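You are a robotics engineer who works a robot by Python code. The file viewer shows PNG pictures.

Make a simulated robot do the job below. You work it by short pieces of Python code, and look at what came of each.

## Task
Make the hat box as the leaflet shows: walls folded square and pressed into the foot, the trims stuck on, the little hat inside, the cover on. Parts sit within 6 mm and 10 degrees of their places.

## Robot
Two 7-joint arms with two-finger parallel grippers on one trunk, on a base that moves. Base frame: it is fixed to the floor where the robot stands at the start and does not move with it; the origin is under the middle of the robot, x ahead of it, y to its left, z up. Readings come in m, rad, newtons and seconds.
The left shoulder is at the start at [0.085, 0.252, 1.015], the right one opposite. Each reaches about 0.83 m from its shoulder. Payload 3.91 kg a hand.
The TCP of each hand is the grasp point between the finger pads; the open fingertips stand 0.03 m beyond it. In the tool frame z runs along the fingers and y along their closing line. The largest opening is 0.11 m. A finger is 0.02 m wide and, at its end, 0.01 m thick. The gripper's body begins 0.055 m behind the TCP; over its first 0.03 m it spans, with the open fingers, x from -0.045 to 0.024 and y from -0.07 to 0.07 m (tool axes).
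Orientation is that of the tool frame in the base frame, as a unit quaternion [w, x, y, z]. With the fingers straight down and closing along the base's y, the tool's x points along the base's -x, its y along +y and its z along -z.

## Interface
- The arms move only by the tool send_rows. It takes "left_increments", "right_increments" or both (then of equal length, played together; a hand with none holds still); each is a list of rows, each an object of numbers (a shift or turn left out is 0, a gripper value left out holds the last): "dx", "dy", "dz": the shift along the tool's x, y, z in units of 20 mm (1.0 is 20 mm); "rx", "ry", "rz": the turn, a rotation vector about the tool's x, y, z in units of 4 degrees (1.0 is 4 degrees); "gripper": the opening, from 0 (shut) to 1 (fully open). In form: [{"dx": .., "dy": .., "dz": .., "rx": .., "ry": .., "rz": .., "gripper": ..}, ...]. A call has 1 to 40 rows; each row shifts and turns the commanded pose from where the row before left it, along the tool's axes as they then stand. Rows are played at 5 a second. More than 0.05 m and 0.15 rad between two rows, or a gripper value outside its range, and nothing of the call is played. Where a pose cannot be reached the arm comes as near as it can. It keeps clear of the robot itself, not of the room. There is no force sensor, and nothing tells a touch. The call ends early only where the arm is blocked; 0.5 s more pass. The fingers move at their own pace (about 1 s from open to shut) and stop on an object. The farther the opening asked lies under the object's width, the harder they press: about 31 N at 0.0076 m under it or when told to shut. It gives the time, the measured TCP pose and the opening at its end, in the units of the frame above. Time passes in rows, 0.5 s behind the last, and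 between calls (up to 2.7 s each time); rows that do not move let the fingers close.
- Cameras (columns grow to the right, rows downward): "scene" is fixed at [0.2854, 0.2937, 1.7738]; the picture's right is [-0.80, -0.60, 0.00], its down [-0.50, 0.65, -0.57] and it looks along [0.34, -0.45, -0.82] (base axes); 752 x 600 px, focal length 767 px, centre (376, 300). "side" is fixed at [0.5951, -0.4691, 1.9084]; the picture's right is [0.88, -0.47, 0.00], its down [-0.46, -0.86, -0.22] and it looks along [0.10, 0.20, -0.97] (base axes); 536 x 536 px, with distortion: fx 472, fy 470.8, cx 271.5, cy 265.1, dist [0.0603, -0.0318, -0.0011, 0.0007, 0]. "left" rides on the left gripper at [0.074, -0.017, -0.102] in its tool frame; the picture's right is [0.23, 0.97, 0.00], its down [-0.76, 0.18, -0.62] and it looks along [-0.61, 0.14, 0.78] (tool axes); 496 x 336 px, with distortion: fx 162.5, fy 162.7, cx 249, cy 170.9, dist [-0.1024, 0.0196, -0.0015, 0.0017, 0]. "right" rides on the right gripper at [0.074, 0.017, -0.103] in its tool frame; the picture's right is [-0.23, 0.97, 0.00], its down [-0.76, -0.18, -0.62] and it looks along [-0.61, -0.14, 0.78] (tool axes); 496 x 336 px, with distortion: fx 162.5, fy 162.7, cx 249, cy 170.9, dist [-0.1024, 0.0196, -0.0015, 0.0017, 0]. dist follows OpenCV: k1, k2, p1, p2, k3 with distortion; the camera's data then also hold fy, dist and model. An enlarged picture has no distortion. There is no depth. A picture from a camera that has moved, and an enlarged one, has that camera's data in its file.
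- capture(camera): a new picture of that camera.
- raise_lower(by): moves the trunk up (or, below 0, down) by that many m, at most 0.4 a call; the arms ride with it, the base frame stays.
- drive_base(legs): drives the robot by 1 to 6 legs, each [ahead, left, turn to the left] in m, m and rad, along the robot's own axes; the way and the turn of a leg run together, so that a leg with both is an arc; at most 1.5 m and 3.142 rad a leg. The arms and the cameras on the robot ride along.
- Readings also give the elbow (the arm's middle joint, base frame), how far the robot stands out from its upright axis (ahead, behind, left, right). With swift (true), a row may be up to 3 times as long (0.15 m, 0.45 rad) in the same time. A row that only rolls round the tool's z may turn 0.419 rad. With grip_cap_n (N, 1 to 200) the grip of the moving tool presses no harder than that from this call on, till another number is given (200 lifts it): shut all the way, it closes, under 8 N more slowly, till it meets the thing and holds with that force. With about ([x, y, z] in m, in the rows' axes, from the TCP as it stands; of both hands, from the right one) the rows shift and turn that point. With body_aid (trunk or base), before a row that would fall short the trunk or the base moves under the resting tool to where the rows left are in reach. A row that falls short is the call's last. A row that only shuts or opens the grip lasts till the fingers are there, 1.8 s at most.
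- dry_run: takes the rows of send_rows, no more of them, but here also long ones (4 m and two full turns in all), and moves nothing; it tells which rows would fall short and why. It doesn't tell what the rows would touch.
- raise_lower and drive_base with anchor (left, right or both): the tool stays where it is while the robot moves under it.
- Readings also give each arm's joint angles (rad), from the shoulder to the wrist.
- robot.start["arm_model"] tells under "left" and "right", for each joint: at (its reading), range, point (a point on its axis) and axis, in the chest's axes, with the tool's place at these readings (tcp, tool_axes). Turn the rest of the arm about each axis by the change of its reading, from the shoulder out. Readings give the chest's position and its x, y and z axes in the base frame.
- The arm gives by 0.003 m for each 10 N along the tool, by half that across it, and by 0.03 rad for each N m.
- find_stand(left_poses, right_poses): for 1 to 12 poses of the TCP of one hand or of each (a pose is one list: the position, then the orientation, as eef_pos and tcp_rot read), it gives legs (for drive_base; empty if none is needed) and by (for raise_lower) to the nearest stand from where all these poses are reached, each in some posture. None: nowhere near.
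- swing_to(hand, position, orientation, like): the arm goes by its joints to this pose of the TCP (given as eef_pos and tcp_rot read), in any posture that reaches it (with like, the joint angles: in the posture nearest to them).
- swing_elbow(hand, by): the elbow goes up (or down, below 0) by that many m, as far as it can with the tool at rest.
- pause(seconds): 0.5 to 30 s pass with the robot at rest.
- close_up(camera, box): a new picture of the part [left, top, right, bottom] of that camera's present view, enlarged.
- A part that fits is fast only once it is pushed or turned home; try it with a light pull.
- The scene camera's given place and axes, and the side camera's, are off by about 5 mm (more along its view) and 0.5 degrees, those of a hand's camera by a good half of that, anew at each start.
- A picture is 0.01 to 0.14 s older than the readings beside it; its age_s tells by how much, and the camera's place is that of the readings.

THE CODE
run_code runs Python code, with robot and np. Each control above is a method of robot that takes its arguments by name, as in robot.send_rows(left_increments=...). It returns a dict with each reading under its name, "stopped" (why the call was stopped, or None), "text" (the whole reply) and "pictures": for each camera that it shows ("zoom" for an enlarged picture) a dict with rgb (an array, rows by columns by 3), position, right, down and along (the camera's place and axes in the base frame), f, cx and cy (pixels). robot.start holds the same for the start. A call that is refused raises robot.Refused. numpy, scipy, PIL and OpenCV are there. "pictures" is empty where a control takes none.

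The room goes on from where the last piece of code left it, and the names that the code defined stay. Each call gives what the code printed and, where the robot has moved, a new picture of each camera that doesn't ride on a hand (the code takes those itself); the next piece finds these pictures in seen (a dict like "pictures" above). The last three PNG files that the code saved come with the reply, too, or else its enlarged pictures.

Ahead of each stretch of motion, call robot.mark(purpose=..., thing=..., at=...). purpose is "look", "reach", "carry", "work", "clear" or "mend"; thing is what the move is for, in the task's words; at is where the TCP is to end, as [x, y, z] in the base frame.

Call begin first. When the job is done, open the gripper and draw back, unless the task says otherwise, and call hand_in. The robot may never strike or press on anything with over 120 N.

Request:
begin()

```text
The code runs in /workdir/runs/start0.
t: 0.0
left_eef_pos: [0.3655, 0.0067, 1.0592]
left_tcp_rot: [0.0, -0.001, 1.0, 0.0]
left_grip_width: 0.11
left_joint angles: [2.466, 0.183, -1.124, 1.824, -1.143, 1.957, -1.351]
left_elbow: [0.4007, 0.2842, 1.1201]
right_eef_pos: [0.338, -0.2677, 1.148]
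right_tcp_rot: [0.001, 0.0, 1.0, 0.001]
right_grip_width: 0.1099
right_joint angles: [0.569, 2.36, 0.747, 1.946, 2.557, -1.73, 0.798]
right_elbow: [0.12, -0.4731, 1.2646]
trunk travel left (down, up): [-0.275, 0.239]
robot x, y, heading: [-0.0049, 0.0003, 0.002]
stands out: [0.469, 0.319, 0.351, 0.552]
chest position: [0.0692, 0.0001, 1.0267]
chest axes: [[0.82, 0.0, -0.5723], [0.0, 1.0, 0.0], [0.5723, 0.0, 0.82]]
at 0 s; pictures: scene, side
```

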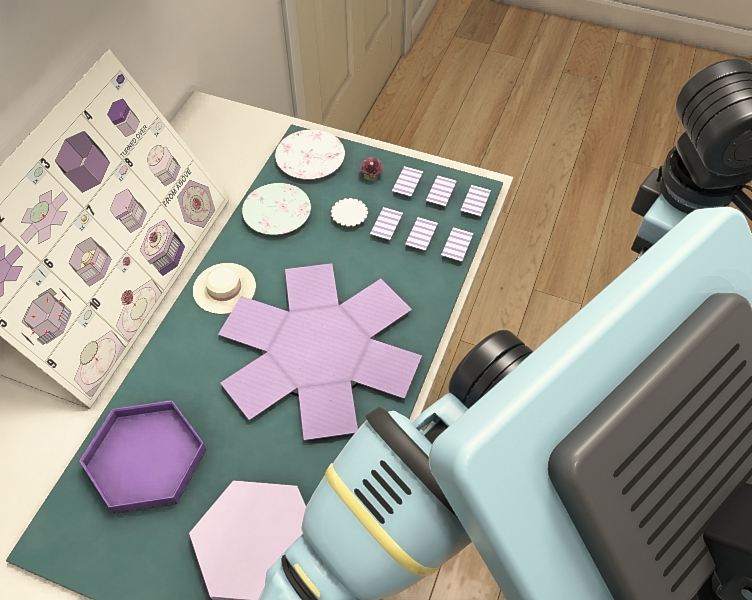

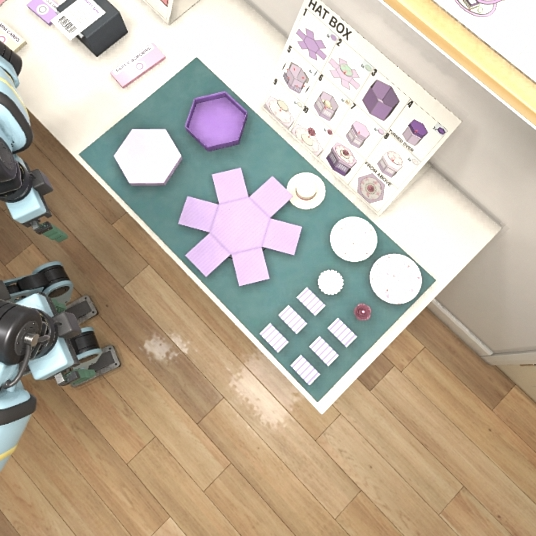

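```python
from PIL import Image
import cv2
print({k:v for k,v in robot.start.items() if k not in ('pictures','text')})
r=robot.close_up(camera='side', box=[255,0,470,215])
print(r['text'])
r=robot.close_up(camera='scene', box=[0,40,240,410])
print(r['text'])
```

```text
{'stopped': None, 't': 0.0, 'left_eef_pos': [0.3655, 0.0067, 1.0592], 'left_tcp_rot': [0.0, -0.001, 1.0, 0.0], 'left_grip_width': 0.11, 'left_joint angles': [2.466, 0.183, -1.124, 1.824, -1.143, 1.957, -1.351], 'left_elbow': [0.4007, 0.2842, 1.1201], 'right_eef_pos': [0.338, -0.2677, 1.148], 'right_tcp_rot': [0.001, 0.0, 1.0, 0.001], 'right_grip_width': 0.1099, 'right_joint angles': [0.569, 2.36, 0.747, 1.946, 2.557, -1.73, 0.798], 'right_elbow': [0.12, -0.4731, 1.2646], 'trunk travel left (down, up)': [-0.275, 0.239], 'robot x, y, heading': [-0.0049, 0.0003, 0.002], 'stands out': [0.469, 0.319, 0.351, 0.552], 'chest position': [0.0692, 0.0001, 1.0267], 'chest axes': [[0.82, 0.0, -0.5723], [0.0, 1.0, 0.0], [0.5723, 0.0, 0.82]], 'arm_model': {'left': {'at': [2.46632, 0.18326, -1.12434, 1.82317, -1.14389, 1.95704, -1.35088], 'range': [[-1.15192, 2.96706], [-0.40143, 2.56563], [-2.56563, 2.56563], [0.03491, 2.51327], [-2.86234, 2.86234], [-2.00713, 2.00713], [-3.00197, 3.00197]], 'point': [[0.02, 0.182, 0.0], [0.02, 0.252, 0.0], [0.0814, 0.2702, 0.0766], [0.2175, 0.286, 0.2673], [0.1963, 0.1958, 0.3117], [0.1168, 0.0069, 0.3522], [0.1483, 0.0069, 0.3071]], 'axis': [[0.0, -1.0, 0.0], [-0.7805, 0.0, 0.6252], [-0.6147, -0.1822, -0.7674], [0.7532, -0.4245, -0.5025], [0.3803, 0.9043, -0.1939], [0.8004, -0.2168, 0.5588], [-0.5724, 0.0, 0.8199]], 'slides': [False, False, False, False, False, False, False], 'tcp': [0.2256, 0.0069, 0.1964], 'tool_axes': [[-0.8199, -0.0014, -0.5724], [-0.0011, 1.0, -0.0008], [0.5724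, 0.0, -0.8199]]}, 'right': {'at': [0.56915, 2.35969, 0.7477, 1.94534, 2.55743, -1.72945, 0.79779], 'range': [[-1.15192, 2.96706], [-0.40143, 2.56563], [-2.56563, 2.56563], [0.03491, 2.51327], [-2.86234, 2.86234], [-2.00713, 2.00713], [-3.00197, 3.00197]], 'point': [[0.02, -0.182, 0.0], [0.02, -0.252, 0.0], [-0.0182, -0.3223, 0.0597], [-0.0965, -0.472, 0.2229], [-0.0565, -0.4169, 0.2999], [0.0426, -0.2693, 0.4095], [0.0741, -0.2693, 0.3645]], 'axis': [[0.0, -1.0, 0.0], [-0.8424, 0.0, -0.5389], [-0.3824, -0.7046, 0.5978], [-0.8512, 0.5204, 0.0689], [0.4746, 0.7068, 0.5246], [0.5863, -0.6984, 0.4105], [0.5733, -0.0003, -0.8194]], 'slides': [False, False, False, False, False, False, False], 'tcp': [0.1515, -0.2693, 0.2538], 'tool_axes': [[-0.8194, 0.0, -0.5733], [0.0002, 1.0, -0.0002], [0.5733, -0.0003, -0.8194]]}}}
2.52 times; it has an f, cx and cy of its own
1.62 times; it has an f, cx and cy of its own
at 0 s; pictures: 002_zoom.png, 003_zoom.png
```

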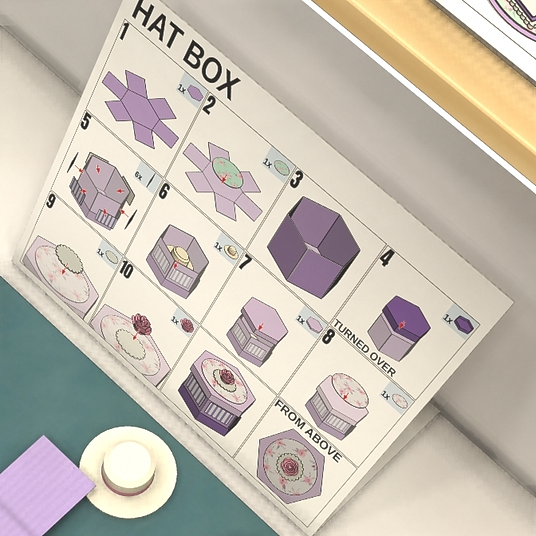

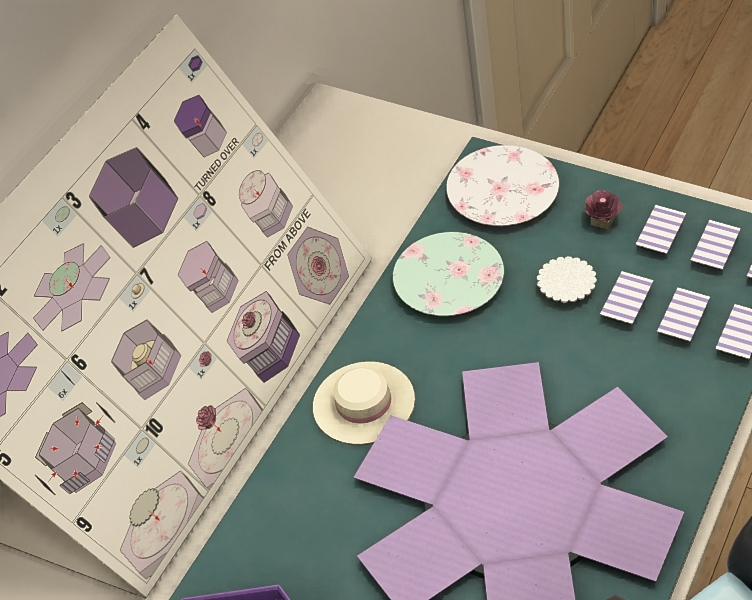

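```python
def zoom(cam, box):
    r=robot.close_up(camera=cam, box=[int(b) for b in box])
    return r['pictures']['zoom']
def save(img,name):
    Image.fromarray(np.asarray(img).astype(np.uint8)).save(name)
z1=zoom('side',[280,10,370,100]); save(z1['rgb'],'a1.png')
z2=zoom('side',[355,70,445,160]); save(z2['rgb'],'a2.png')
z3=zoom('side',[260,55,350,145]); save(z3['rgb'],'a3.png')
print({k:v for k,v in z1.items() if k!='rgb'})
```

```text
{'position': array([ 0.5951, -0.4691,  1.9084]), 'right': array([ 0.8819, -0.4715,  0.    ]), 'down': array([-0.4597, -0.8597, -0.2227]), 'along': array([ 0.105 ,  0.1964, -0.9749]), 'f': 2838.0, 'cx': -50.0, 'cy': 1516.9, 'age_s': 0.103}
at 0 s; pictures: a1.png, a2.png, a3.png
```

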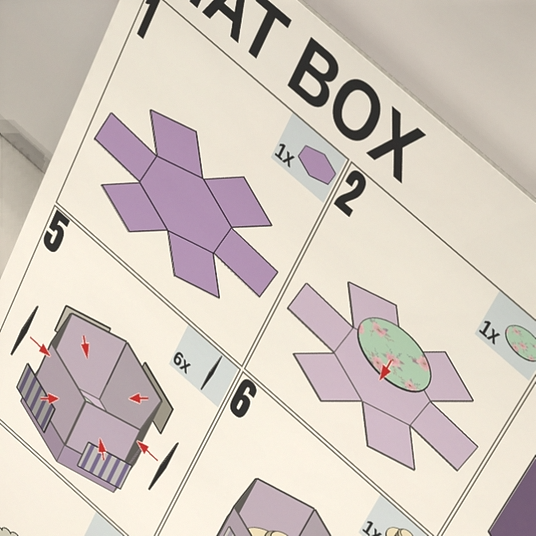

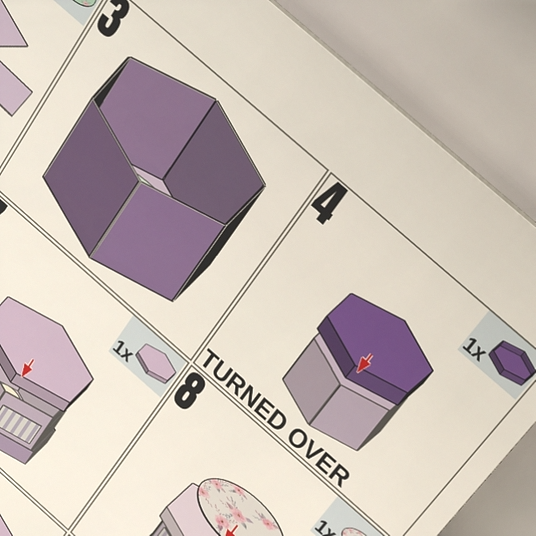

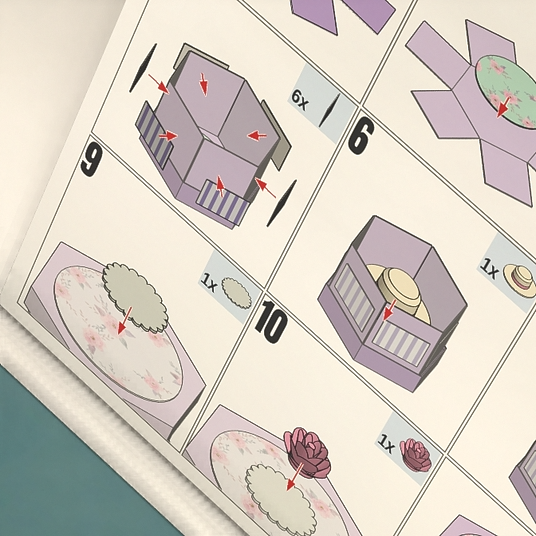

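```python
def mosaic(cam, box, step, F):
    # common pinhole picture with focal F
    tiles=[]
    for y in range(box[1],box[3],step-12):
        for x in range(box[0],box[2],step-12):
            W,H={'side':(536,536),'scene':(752,600)}[cam]
            sx=step; sy=int(step*H/W)
            tiles.append(zoom(cam,[min(x,W-sx),min(y,H-sy),min(x,W-sx)+sx,min(y,H-sy)+sy]))
    return tiles
def render(tiles, pts):
    # pts: HxWx3 world points
    out=np.zeros(pts.shape[:2]+(3,),np.float32); wsum=np.zeros(pts.shape[:2],np.float32)
    for t in tiles:
        d=pts-np.array(t['position'])
        z=d@t['along']; u=(t['f']*(d@t['right'])/z+t['cx']).astype(np.float32); v=(t['f']*(d@t['down'])/z+t['cy']).astype(np.float32)
        h,w=t['rgb'].shape[:2]
        wt=np.clip(np.minimum(np.minimum(u,w-1-u),np.minimum(v,h-1-v)),0,30)*(z>0)
        if wt.max()<=0: continue
        im=cv2.remap(np.asarray(t['rgb']).astype(np.float32),u,v,cv2.INTER_LINEAR)
        out+=im*wt[...,None]; wsum+=wt
    return out/np.maximum(wsum,1e-6)[...,None]
def ray(t,u,v):
    d=np.array(t['along'])+np.array(t['right'])*(u-t['cx'])/t['f']+np.array(t['down'])*(v-t['cy'])/t['f']
    return d/np.linalg.norm(d)
def proj(t,p):
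    d=np.asarray(p)-np.array(t['position']); z=d@t['along']
    return np.stack([t['f']*(d@t['right'])/z+t['cx'], t['f']*(d@t['down'])/z+t['cy']],-1)
def onz(t,u,v,z):
    d=ray(t,u,v); p=np.array(t['position']); return p+d*(z-p[2])/d[2]
def tri(obs):
    A=np.zeros((3,3)); b=np.zeros(3)
    for t,u,v in obs:
        d=ray(t,u,v); M=np.eye(3)-np.outer(d,d); A+=M; b+=M@np.array(t['position'])
    p=np.linalg.solve(A,b)
    res=[np.linalg.norm(np.cross(p-np.array(t['position']),ray(t,u,v))) for t,u,v in obs]
    return p,res
tl=mosaic('side',[255,0,470,215],89,0)
zs=zoom('side',[255,0,470,215])
zc=zoom('scene',[0,40,240,410])
# leaflet corners
print(tri([(zs,515,301),(zc,178,15)]), tri([(zs,311,535),(zc,370,260)]), tri([(zs,14,262),(zc,147,596)]))
```

```text
(array([ 1.15174015, -0.2181532 ,  1.06645813]), [np.float64(0.004449957490289099), np.float64(0.004449957490289415)]) (array([ 1.01051258, -0.2579417 ,  0.8028152 ]), [np.float64(0.0053173860322093145), np.float64(0.005317386032209051)]) (array([0.89354581, 0.14217016, 0.80367217]), [np.float64(0.006574962006229471), np.float64(0.00657496200622973)])
at 0 s; pictures: 015_zoom.png, 016_zoom.png, 017_zoom.png
```

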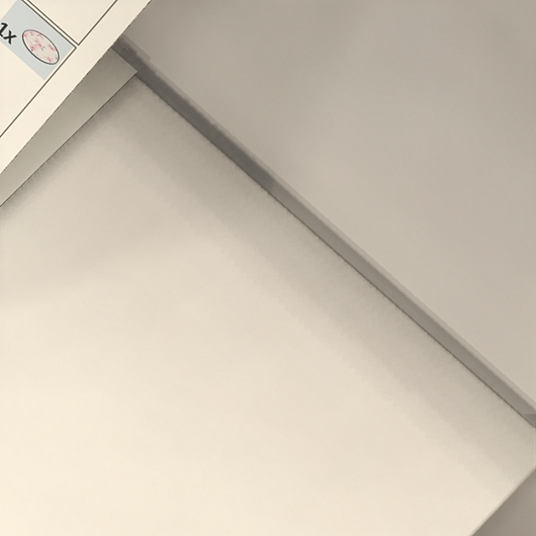

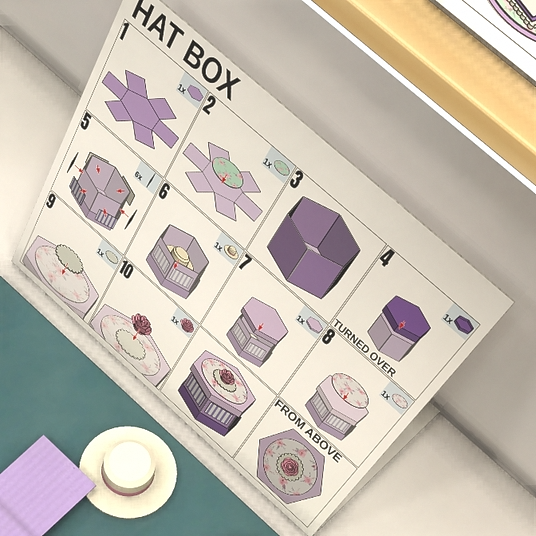

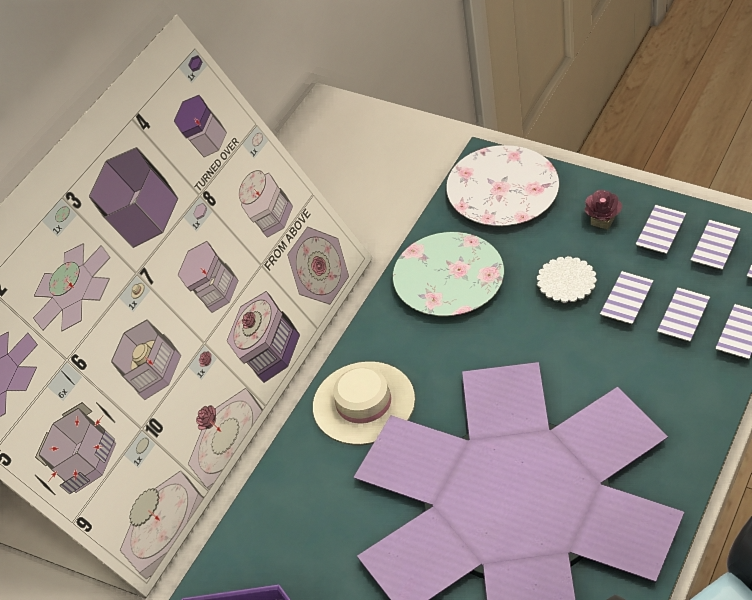

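```python
TR=np.array([1.1517,-0.2182,1.0665]); BR=np.array([1.0105,-0.2579,0.8028]); BL=np.array([0.8935,0.1422,0.8037])
def leafview(tiles,u0,u1,v0,v1,W,H):
    us=np.linspace(u0,u1,W); vs=np.linspace(v0,v1,H)
    U,V=np.meshgrid(us,vs)
    pts=BL+U[...,None]*(BR-BL)+(1-V[...,None])*(TR-BR)
    return render(tiles,pts)
save(leafview(tl,-0.03,1.03,-0.03,1.03,1500,1080),'a1.png')
save(leafview(tl,0.0,0.52,0.38,1.0,1200,1030),'a2.png')
save(leafview(tl,0.48,1.0,0.38,1.0,1200,1030),'a3.png')
```

```text
at 0 s; pictures: a1.png, a2.png, a3.png
```

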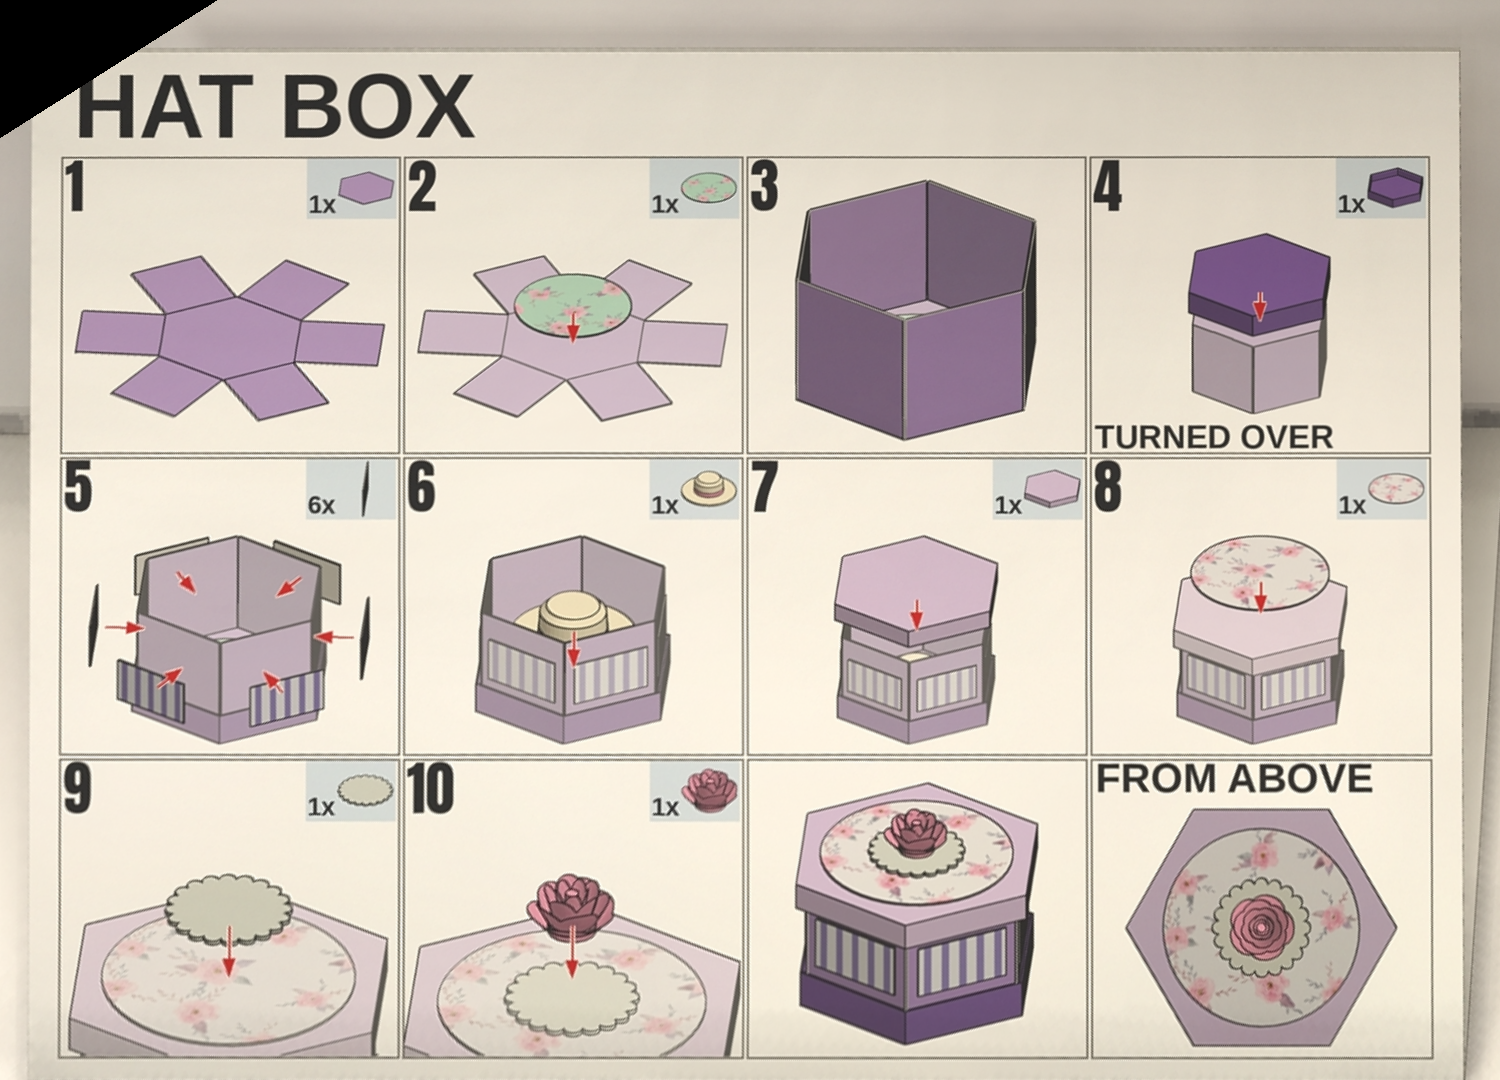

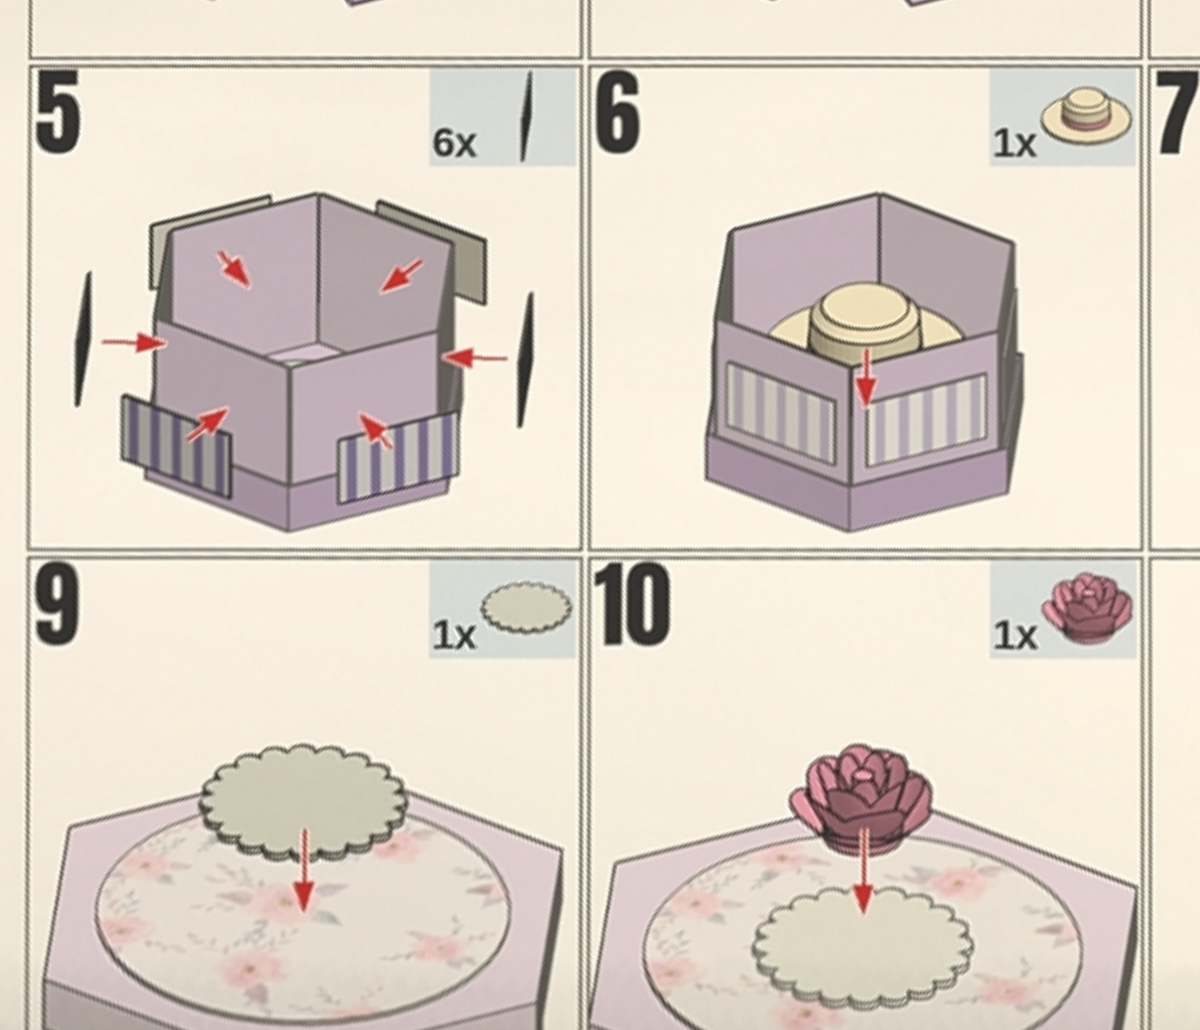

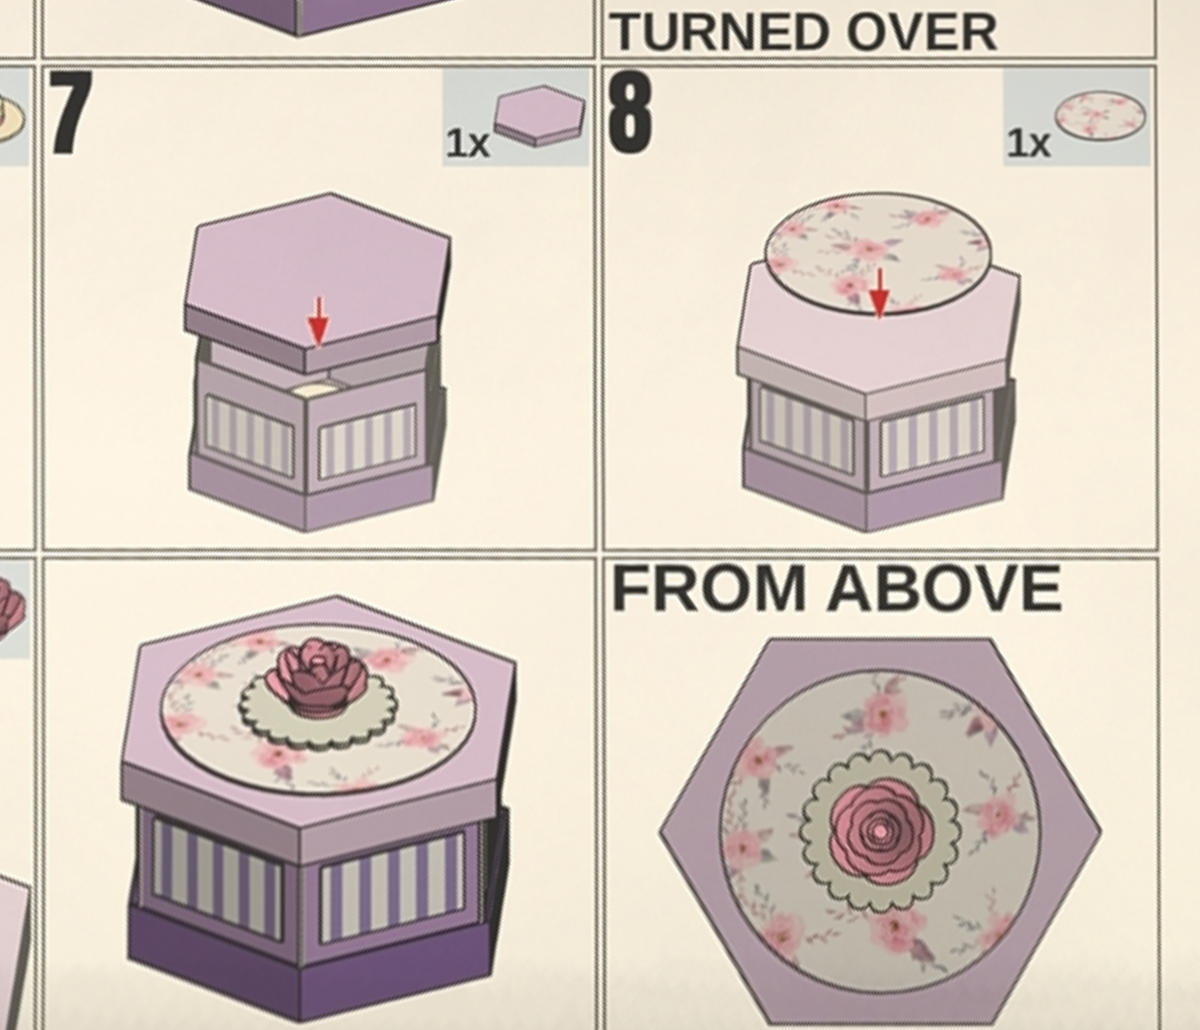

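```python
c1=zoom('scene',[265,115,400,245]); save(c1['rgb'],'a1.png')
c2=zoom('scene',[355,150,505,270]); save(c2['rgb'],'a2.png')
c3=zoom('scene',[190,250,440,450]); save(c3['rgb'],'a3.png')
```

```text
at 0 s; pictures: a1.png, a2.png, a3.png
```

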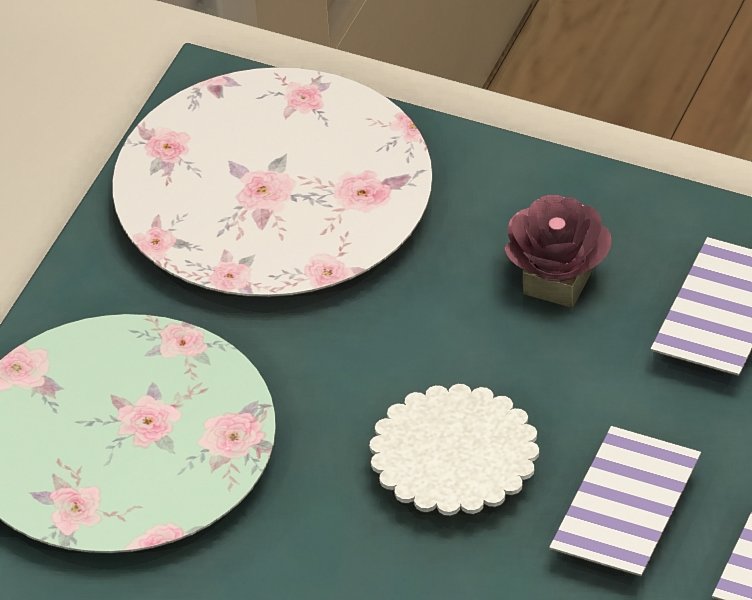

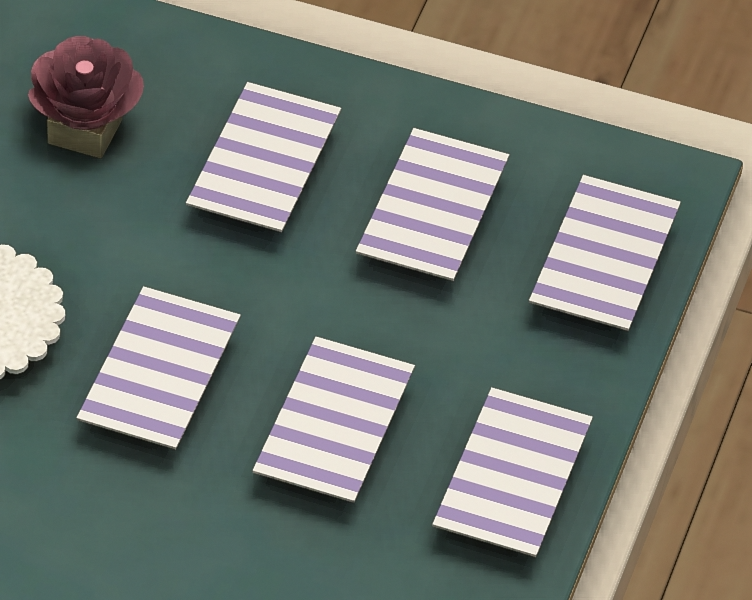

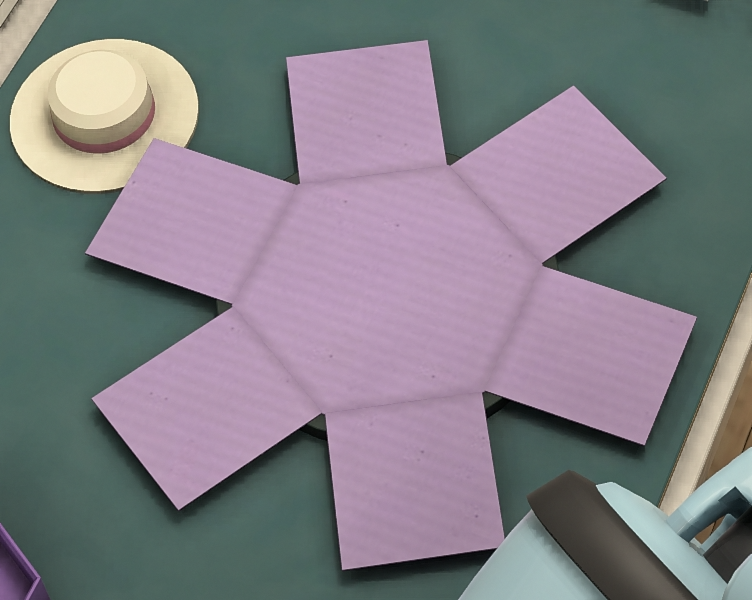

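```python
c4=zoom('scene',[65,390,225,520]); save(c4['rgb'],'a1.png')
c5=zoom('scene',[170,470,330,600]); save(c5['rgb'],'a2.png')
c6=zoom('scene',[255,320,380,420]); save(c6['rgb'],'a3.png')
```

```text
at 0 s; pictures: a1.png, a2.png, a3.png
```

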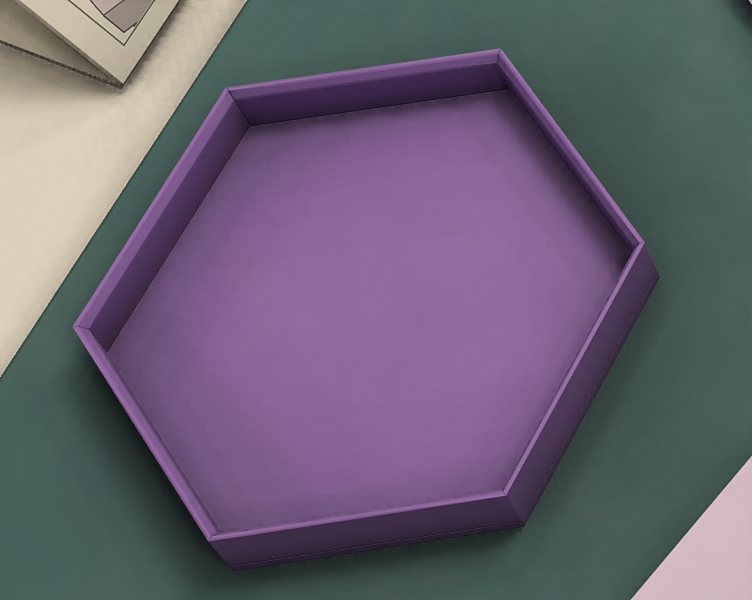

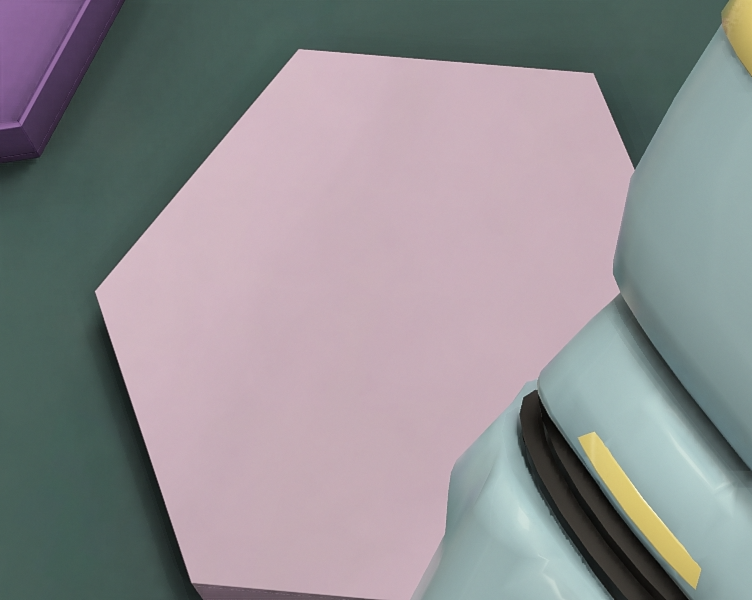

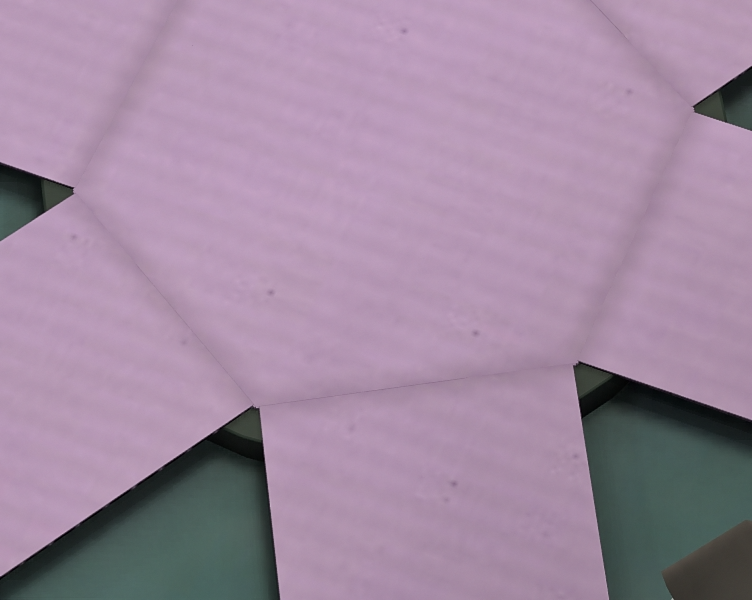

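```python
s1=zoom('side',[105,80,255,230]); save(s1['rgb'],'a1.png')
s2=zoom('side',[172,155,332,315]); save(s2['rgb'],'a2.png')
s3=zoom('side',[252,210,432,390]); save(s3['rgb'],'a3.png')
```

```text
at 0 s; pictures: a1.png, a2.png, a3.png
```

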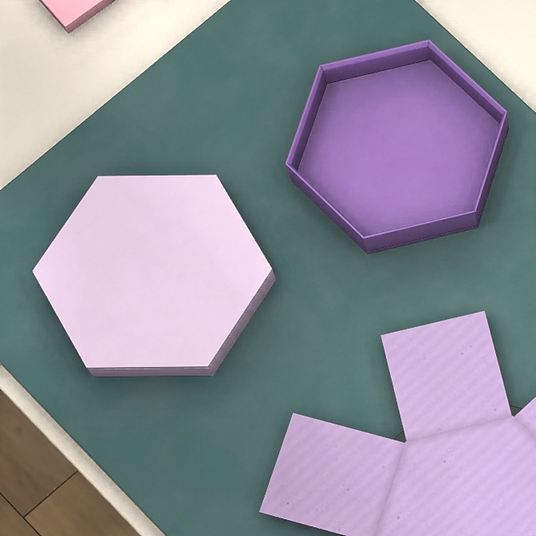

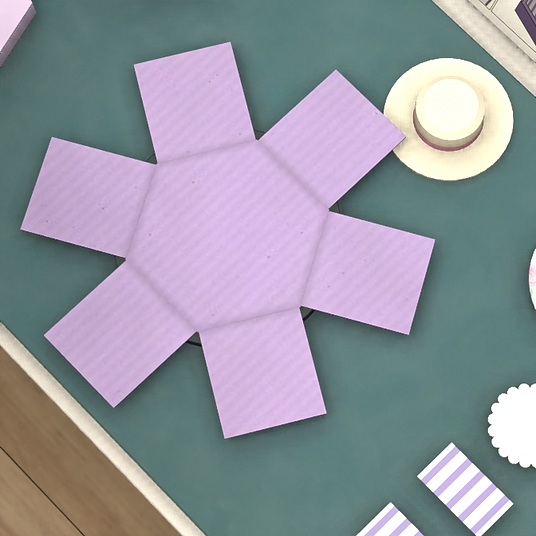

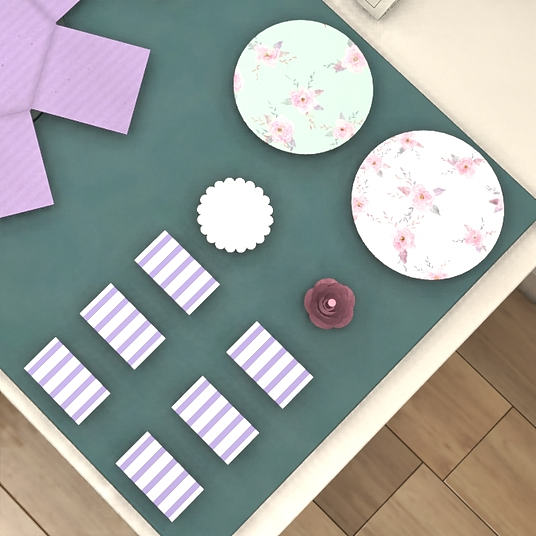

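```python
L0=robot.capture(camera='left')['pictures']['left']; R0=robot.capture(camera='right')['pictures']['right']
print({k:v for k,v in L0.items() if k!='rgb'})
save(cv2.resize(L0['rgb'],None,fx=2,fy=2),'a1.png'); save(cv2.resize(R0['rgb'],None,fx=2,fy=2),'a2.png')
np.set_printoptions(precision=4,suppress=True)
# blank tips
pairs=[((286,57),(410,334)),((428,40),(326,413)),]
def T(a,pa,b,pb):
    p,res=tri([(a,*pa),(b,*pb)]); print(p,np.round(res[0]*2000,1)); return p
print('blank')
sc=[(286,57),(428,40),(574,86),(667,178),(697,317),(645,445),(504,548),(342,570),(179,510),(92,398),(86,253),(154,139)]
sd=[(435,239),(409,334),(326,413),(225,438),(114,407),(44,335),(21,229),(52,137),(134,65),(231,42),(336,69),(405,137)]
for a,b in zip(sc,sd): T(c3,a,s2,b)
print('foot')
for a,b in zip([(228,88),(500,49),(644,242),(506,496),(208,541),(73,326)],[(507,112),(477,213),(363,238),(286,165),(320,65),(430,40)]): T(c4,a,s1,b)
print('cover')
for a,b in zip([(299,49),(594,73),(95,291),(192,583)],[(273,270),(210,366),(217,175),(98,176)]): T(c5,a,s1,b)
```

```text
{'position': array([ 0.2913, -0.0098,  1.1614]), 'right': array([-2.287e-01,  9.735e-01,  2.000e-04]), 'down': array([0.7615, 0.1787, 0.6229]), 'along': array([ 0.6064,  0.1426, -0.7822]), 'f': 162.5, 'cx': 249.0, 'cy': 170.9, 'fy': 162.7, 'dist': array([-0.1024,  0.0196, -0.0015,  0.0017,  0.    ]), 'model': 'radial', 'age_s': 0.035}
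blank
[ 0.8275 -0.1974  0.8204] 12.2
[ 0.7767 -0.2507  0.82  ] 11.1
[ 0.6981 -0.2733  0.8197] 11.6
[ 0.6272 -0.2559  0.8195] 10.9
[ 0.5687 -0.1993  0.8191] 11.3
[ 0.5482 -0.1288  0.8185] 11.8
[ 0.5683 -0.049   0.817 ] 12.9
[0.619  0.0037 0.8183] 13.3
[0.6971 0.0261 0.8186] 13.3
[0.7685 0.0084 0.8192] 13.0
[ 0.8266 -0.0478  0.82  ] 12.3
[ 0.8464 -0.1183  0.8196] 13.2
foot
[0.8492 0.1298 0.8325] 13.6
[0.7958 0.0719 0.8303] 14.1
[0.7173 0.0909 0.8324] 13.9
[0.695  0.1674 0.8304] 14.5
[0.7498 0.2255 0.832 ] 14.3
[0.8274 0.2065 0.8322] 14.3
cover
[0.6527 0.1035 0.823 ] 14.1
[0.5832 0.0591 0.8227] 12.3
[0.6493 0.1869 0.8239] 14.1
[0.5754 0.2256 0.8237] 14.3
at 0 s; pictures: a1.png, a2.png
```

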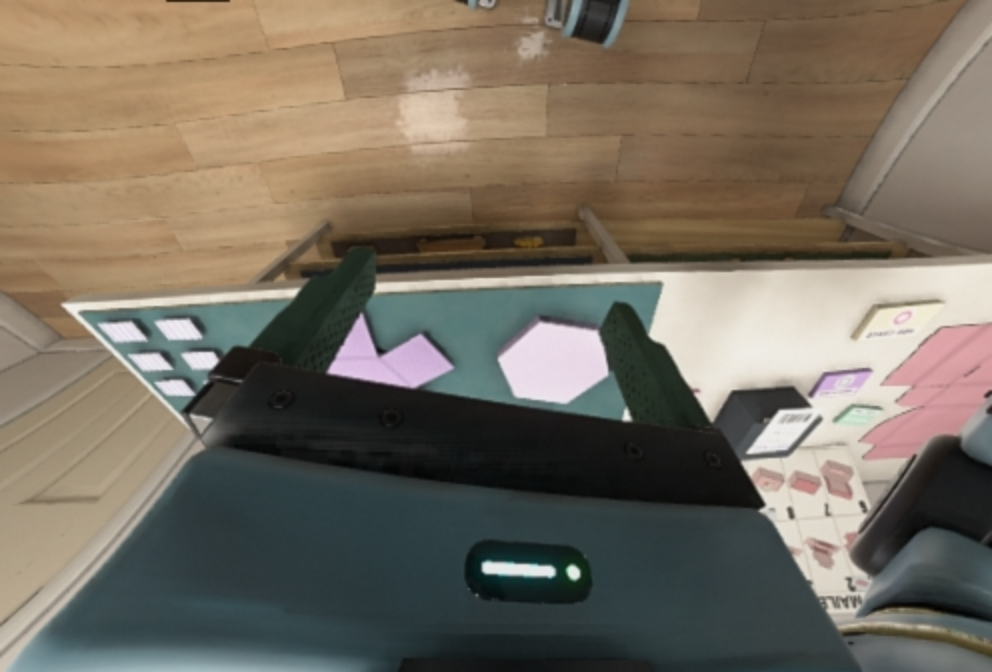

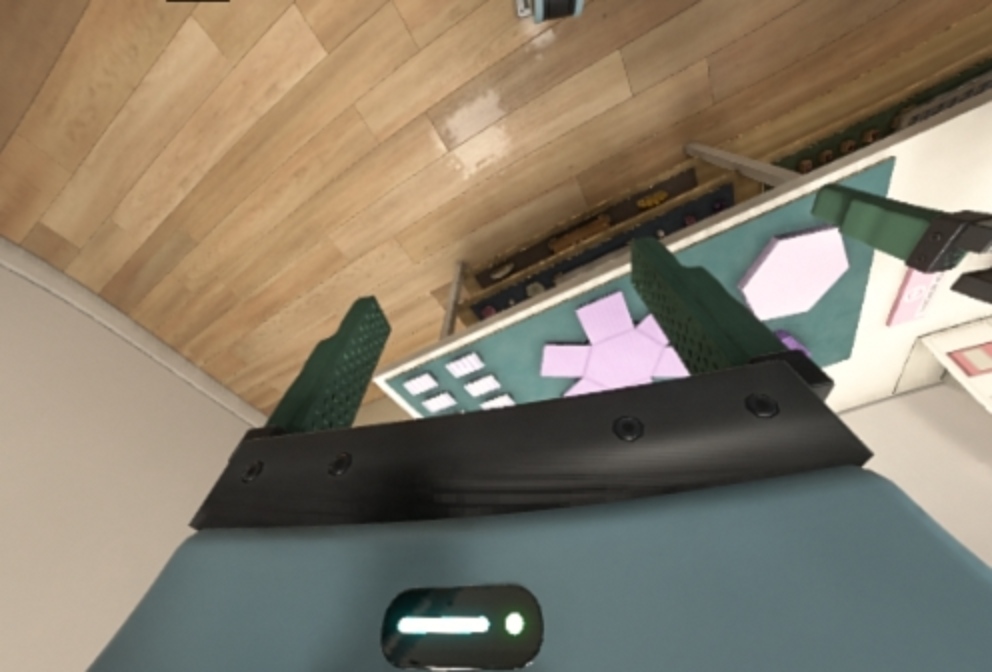

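```python
f1=zoom('side',[0,175,89,264]); save(f1['rgb'],'a1.png')
f2=zoom('side',[40,295,129,384]); save(f2['rgb'],'a2.png')
f3=zoom('right',[380,70,496,150]); save(f3['rgb'],'a3.png')
print(f3['rgb'].shape,f3['f'])
```

```text
(331, 496, 3) 569.5
at 0 s; pictures: a1.png, a2.png, a3.png
```

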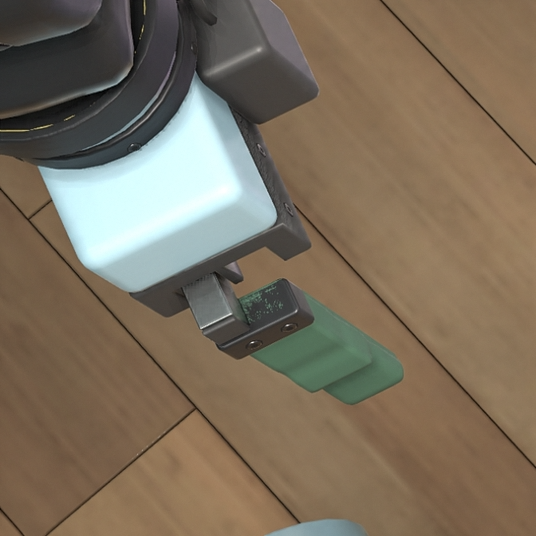

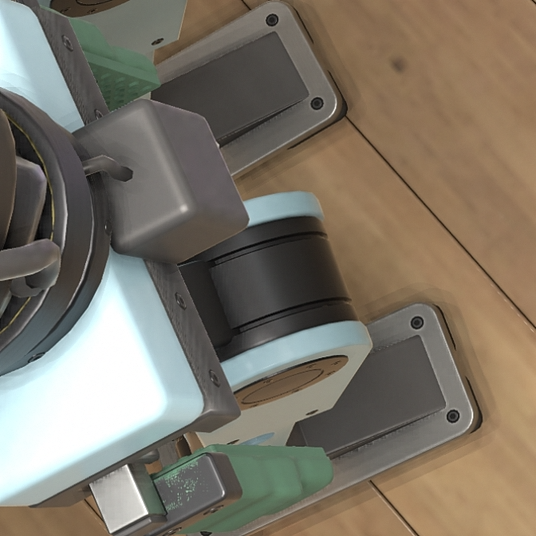

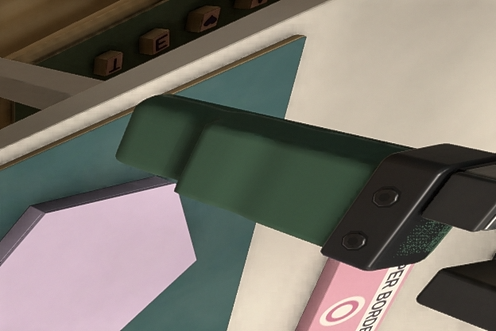

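```python
l1=zoom('left',[20,110,200,232]); save(cv2.resize(l1['rgb'],None,fx=2,fy=2,interpolation=cv2.INTER_CUBIC),'a1.png')
l2=zoom('left',[150,115,250,200]); save(cv2.resize(l2['rgb'],None,fx=2,fy=2,interpolation=cv2.INTER_CUBIC),'a2.png')
l3=zoom('left',[240,130,360,212]); save(cv2.resize(l3['rgb'],None,fx=2,fy=2,interpolation=cv2.INTER_CUBIC),'a3.png')
```

```text
at 0 s; pictures: a1.png, a2.png, a3.png
```

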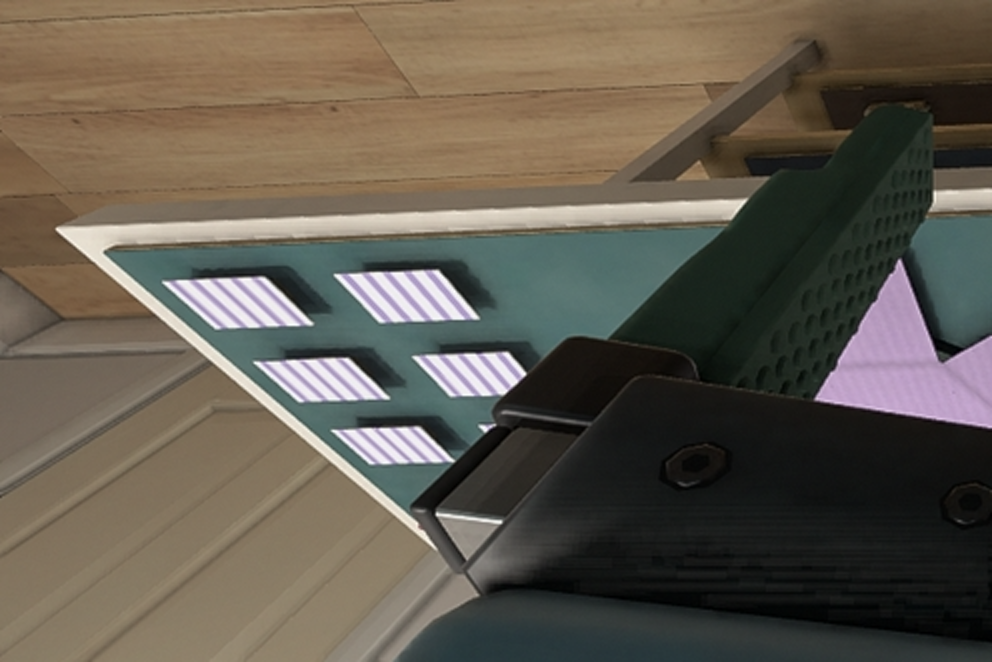

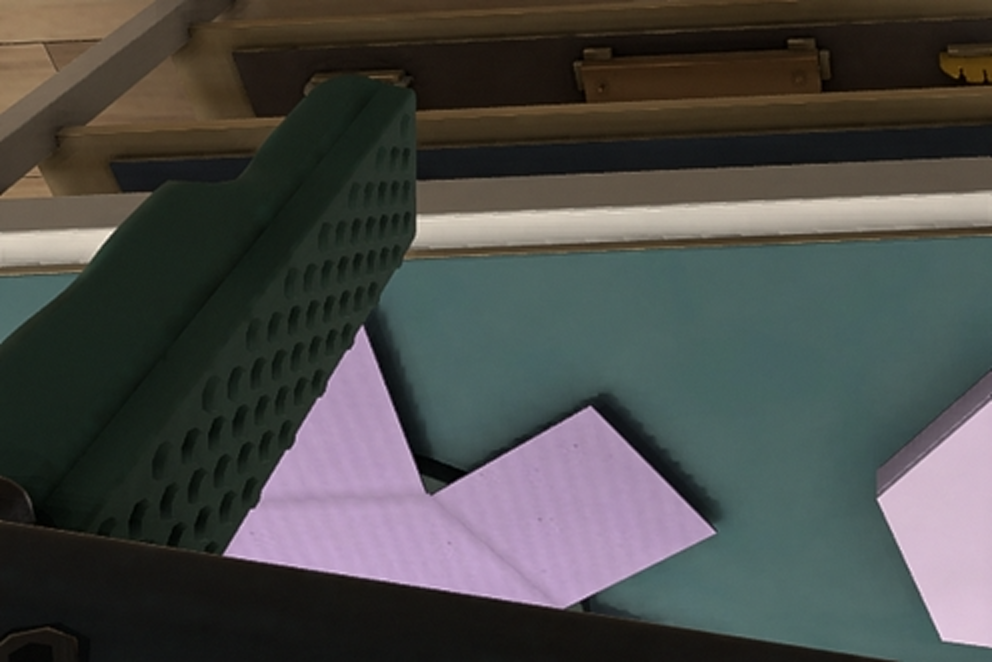

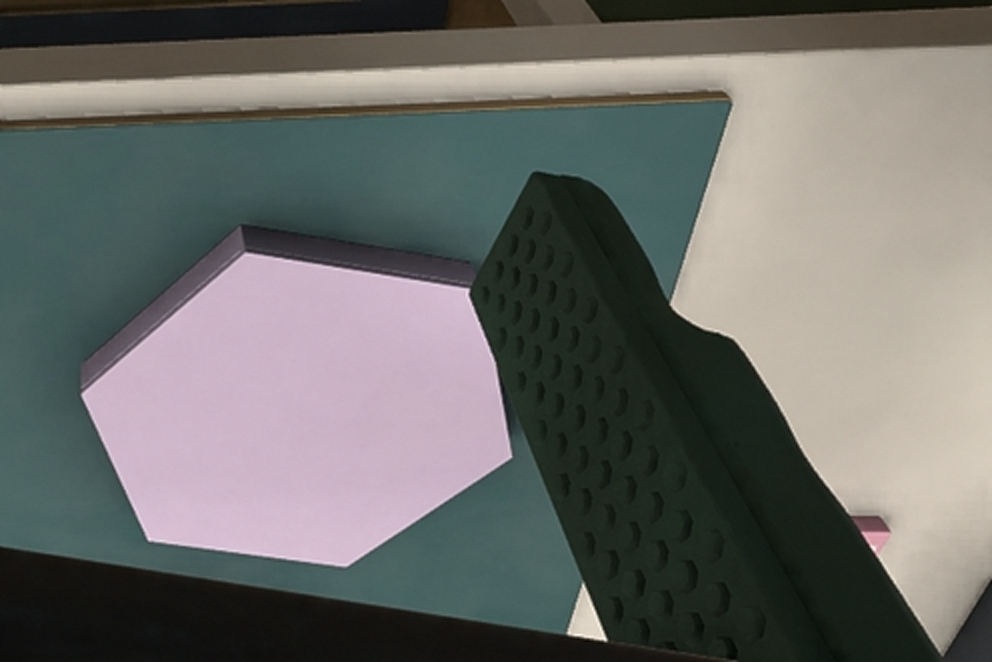

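```python
r1=zoom('right',[165,140,275,215]); save(cv2.resize(r1['rgb'],None,fx=2,fy=2,interpolation=cv2.INTER_CUBIC),'a1.png')
r2=zoom('right',[255,115,375,200]); save(cv2.resize(r2['rgb'],None,fx=2,fy=2,interpolation=cv2.INTER_CUBIC),'a2.png')
r3=zoom('right',[355,70,475,185]); save(cv2.resize(r3['rgb'],None,fx=2,fy=2,interpolation=cv2.INTER_CUBIC),'a3.png')
```

```text
at 0 s; pictures: a1.png, a2.png, a3.png
```

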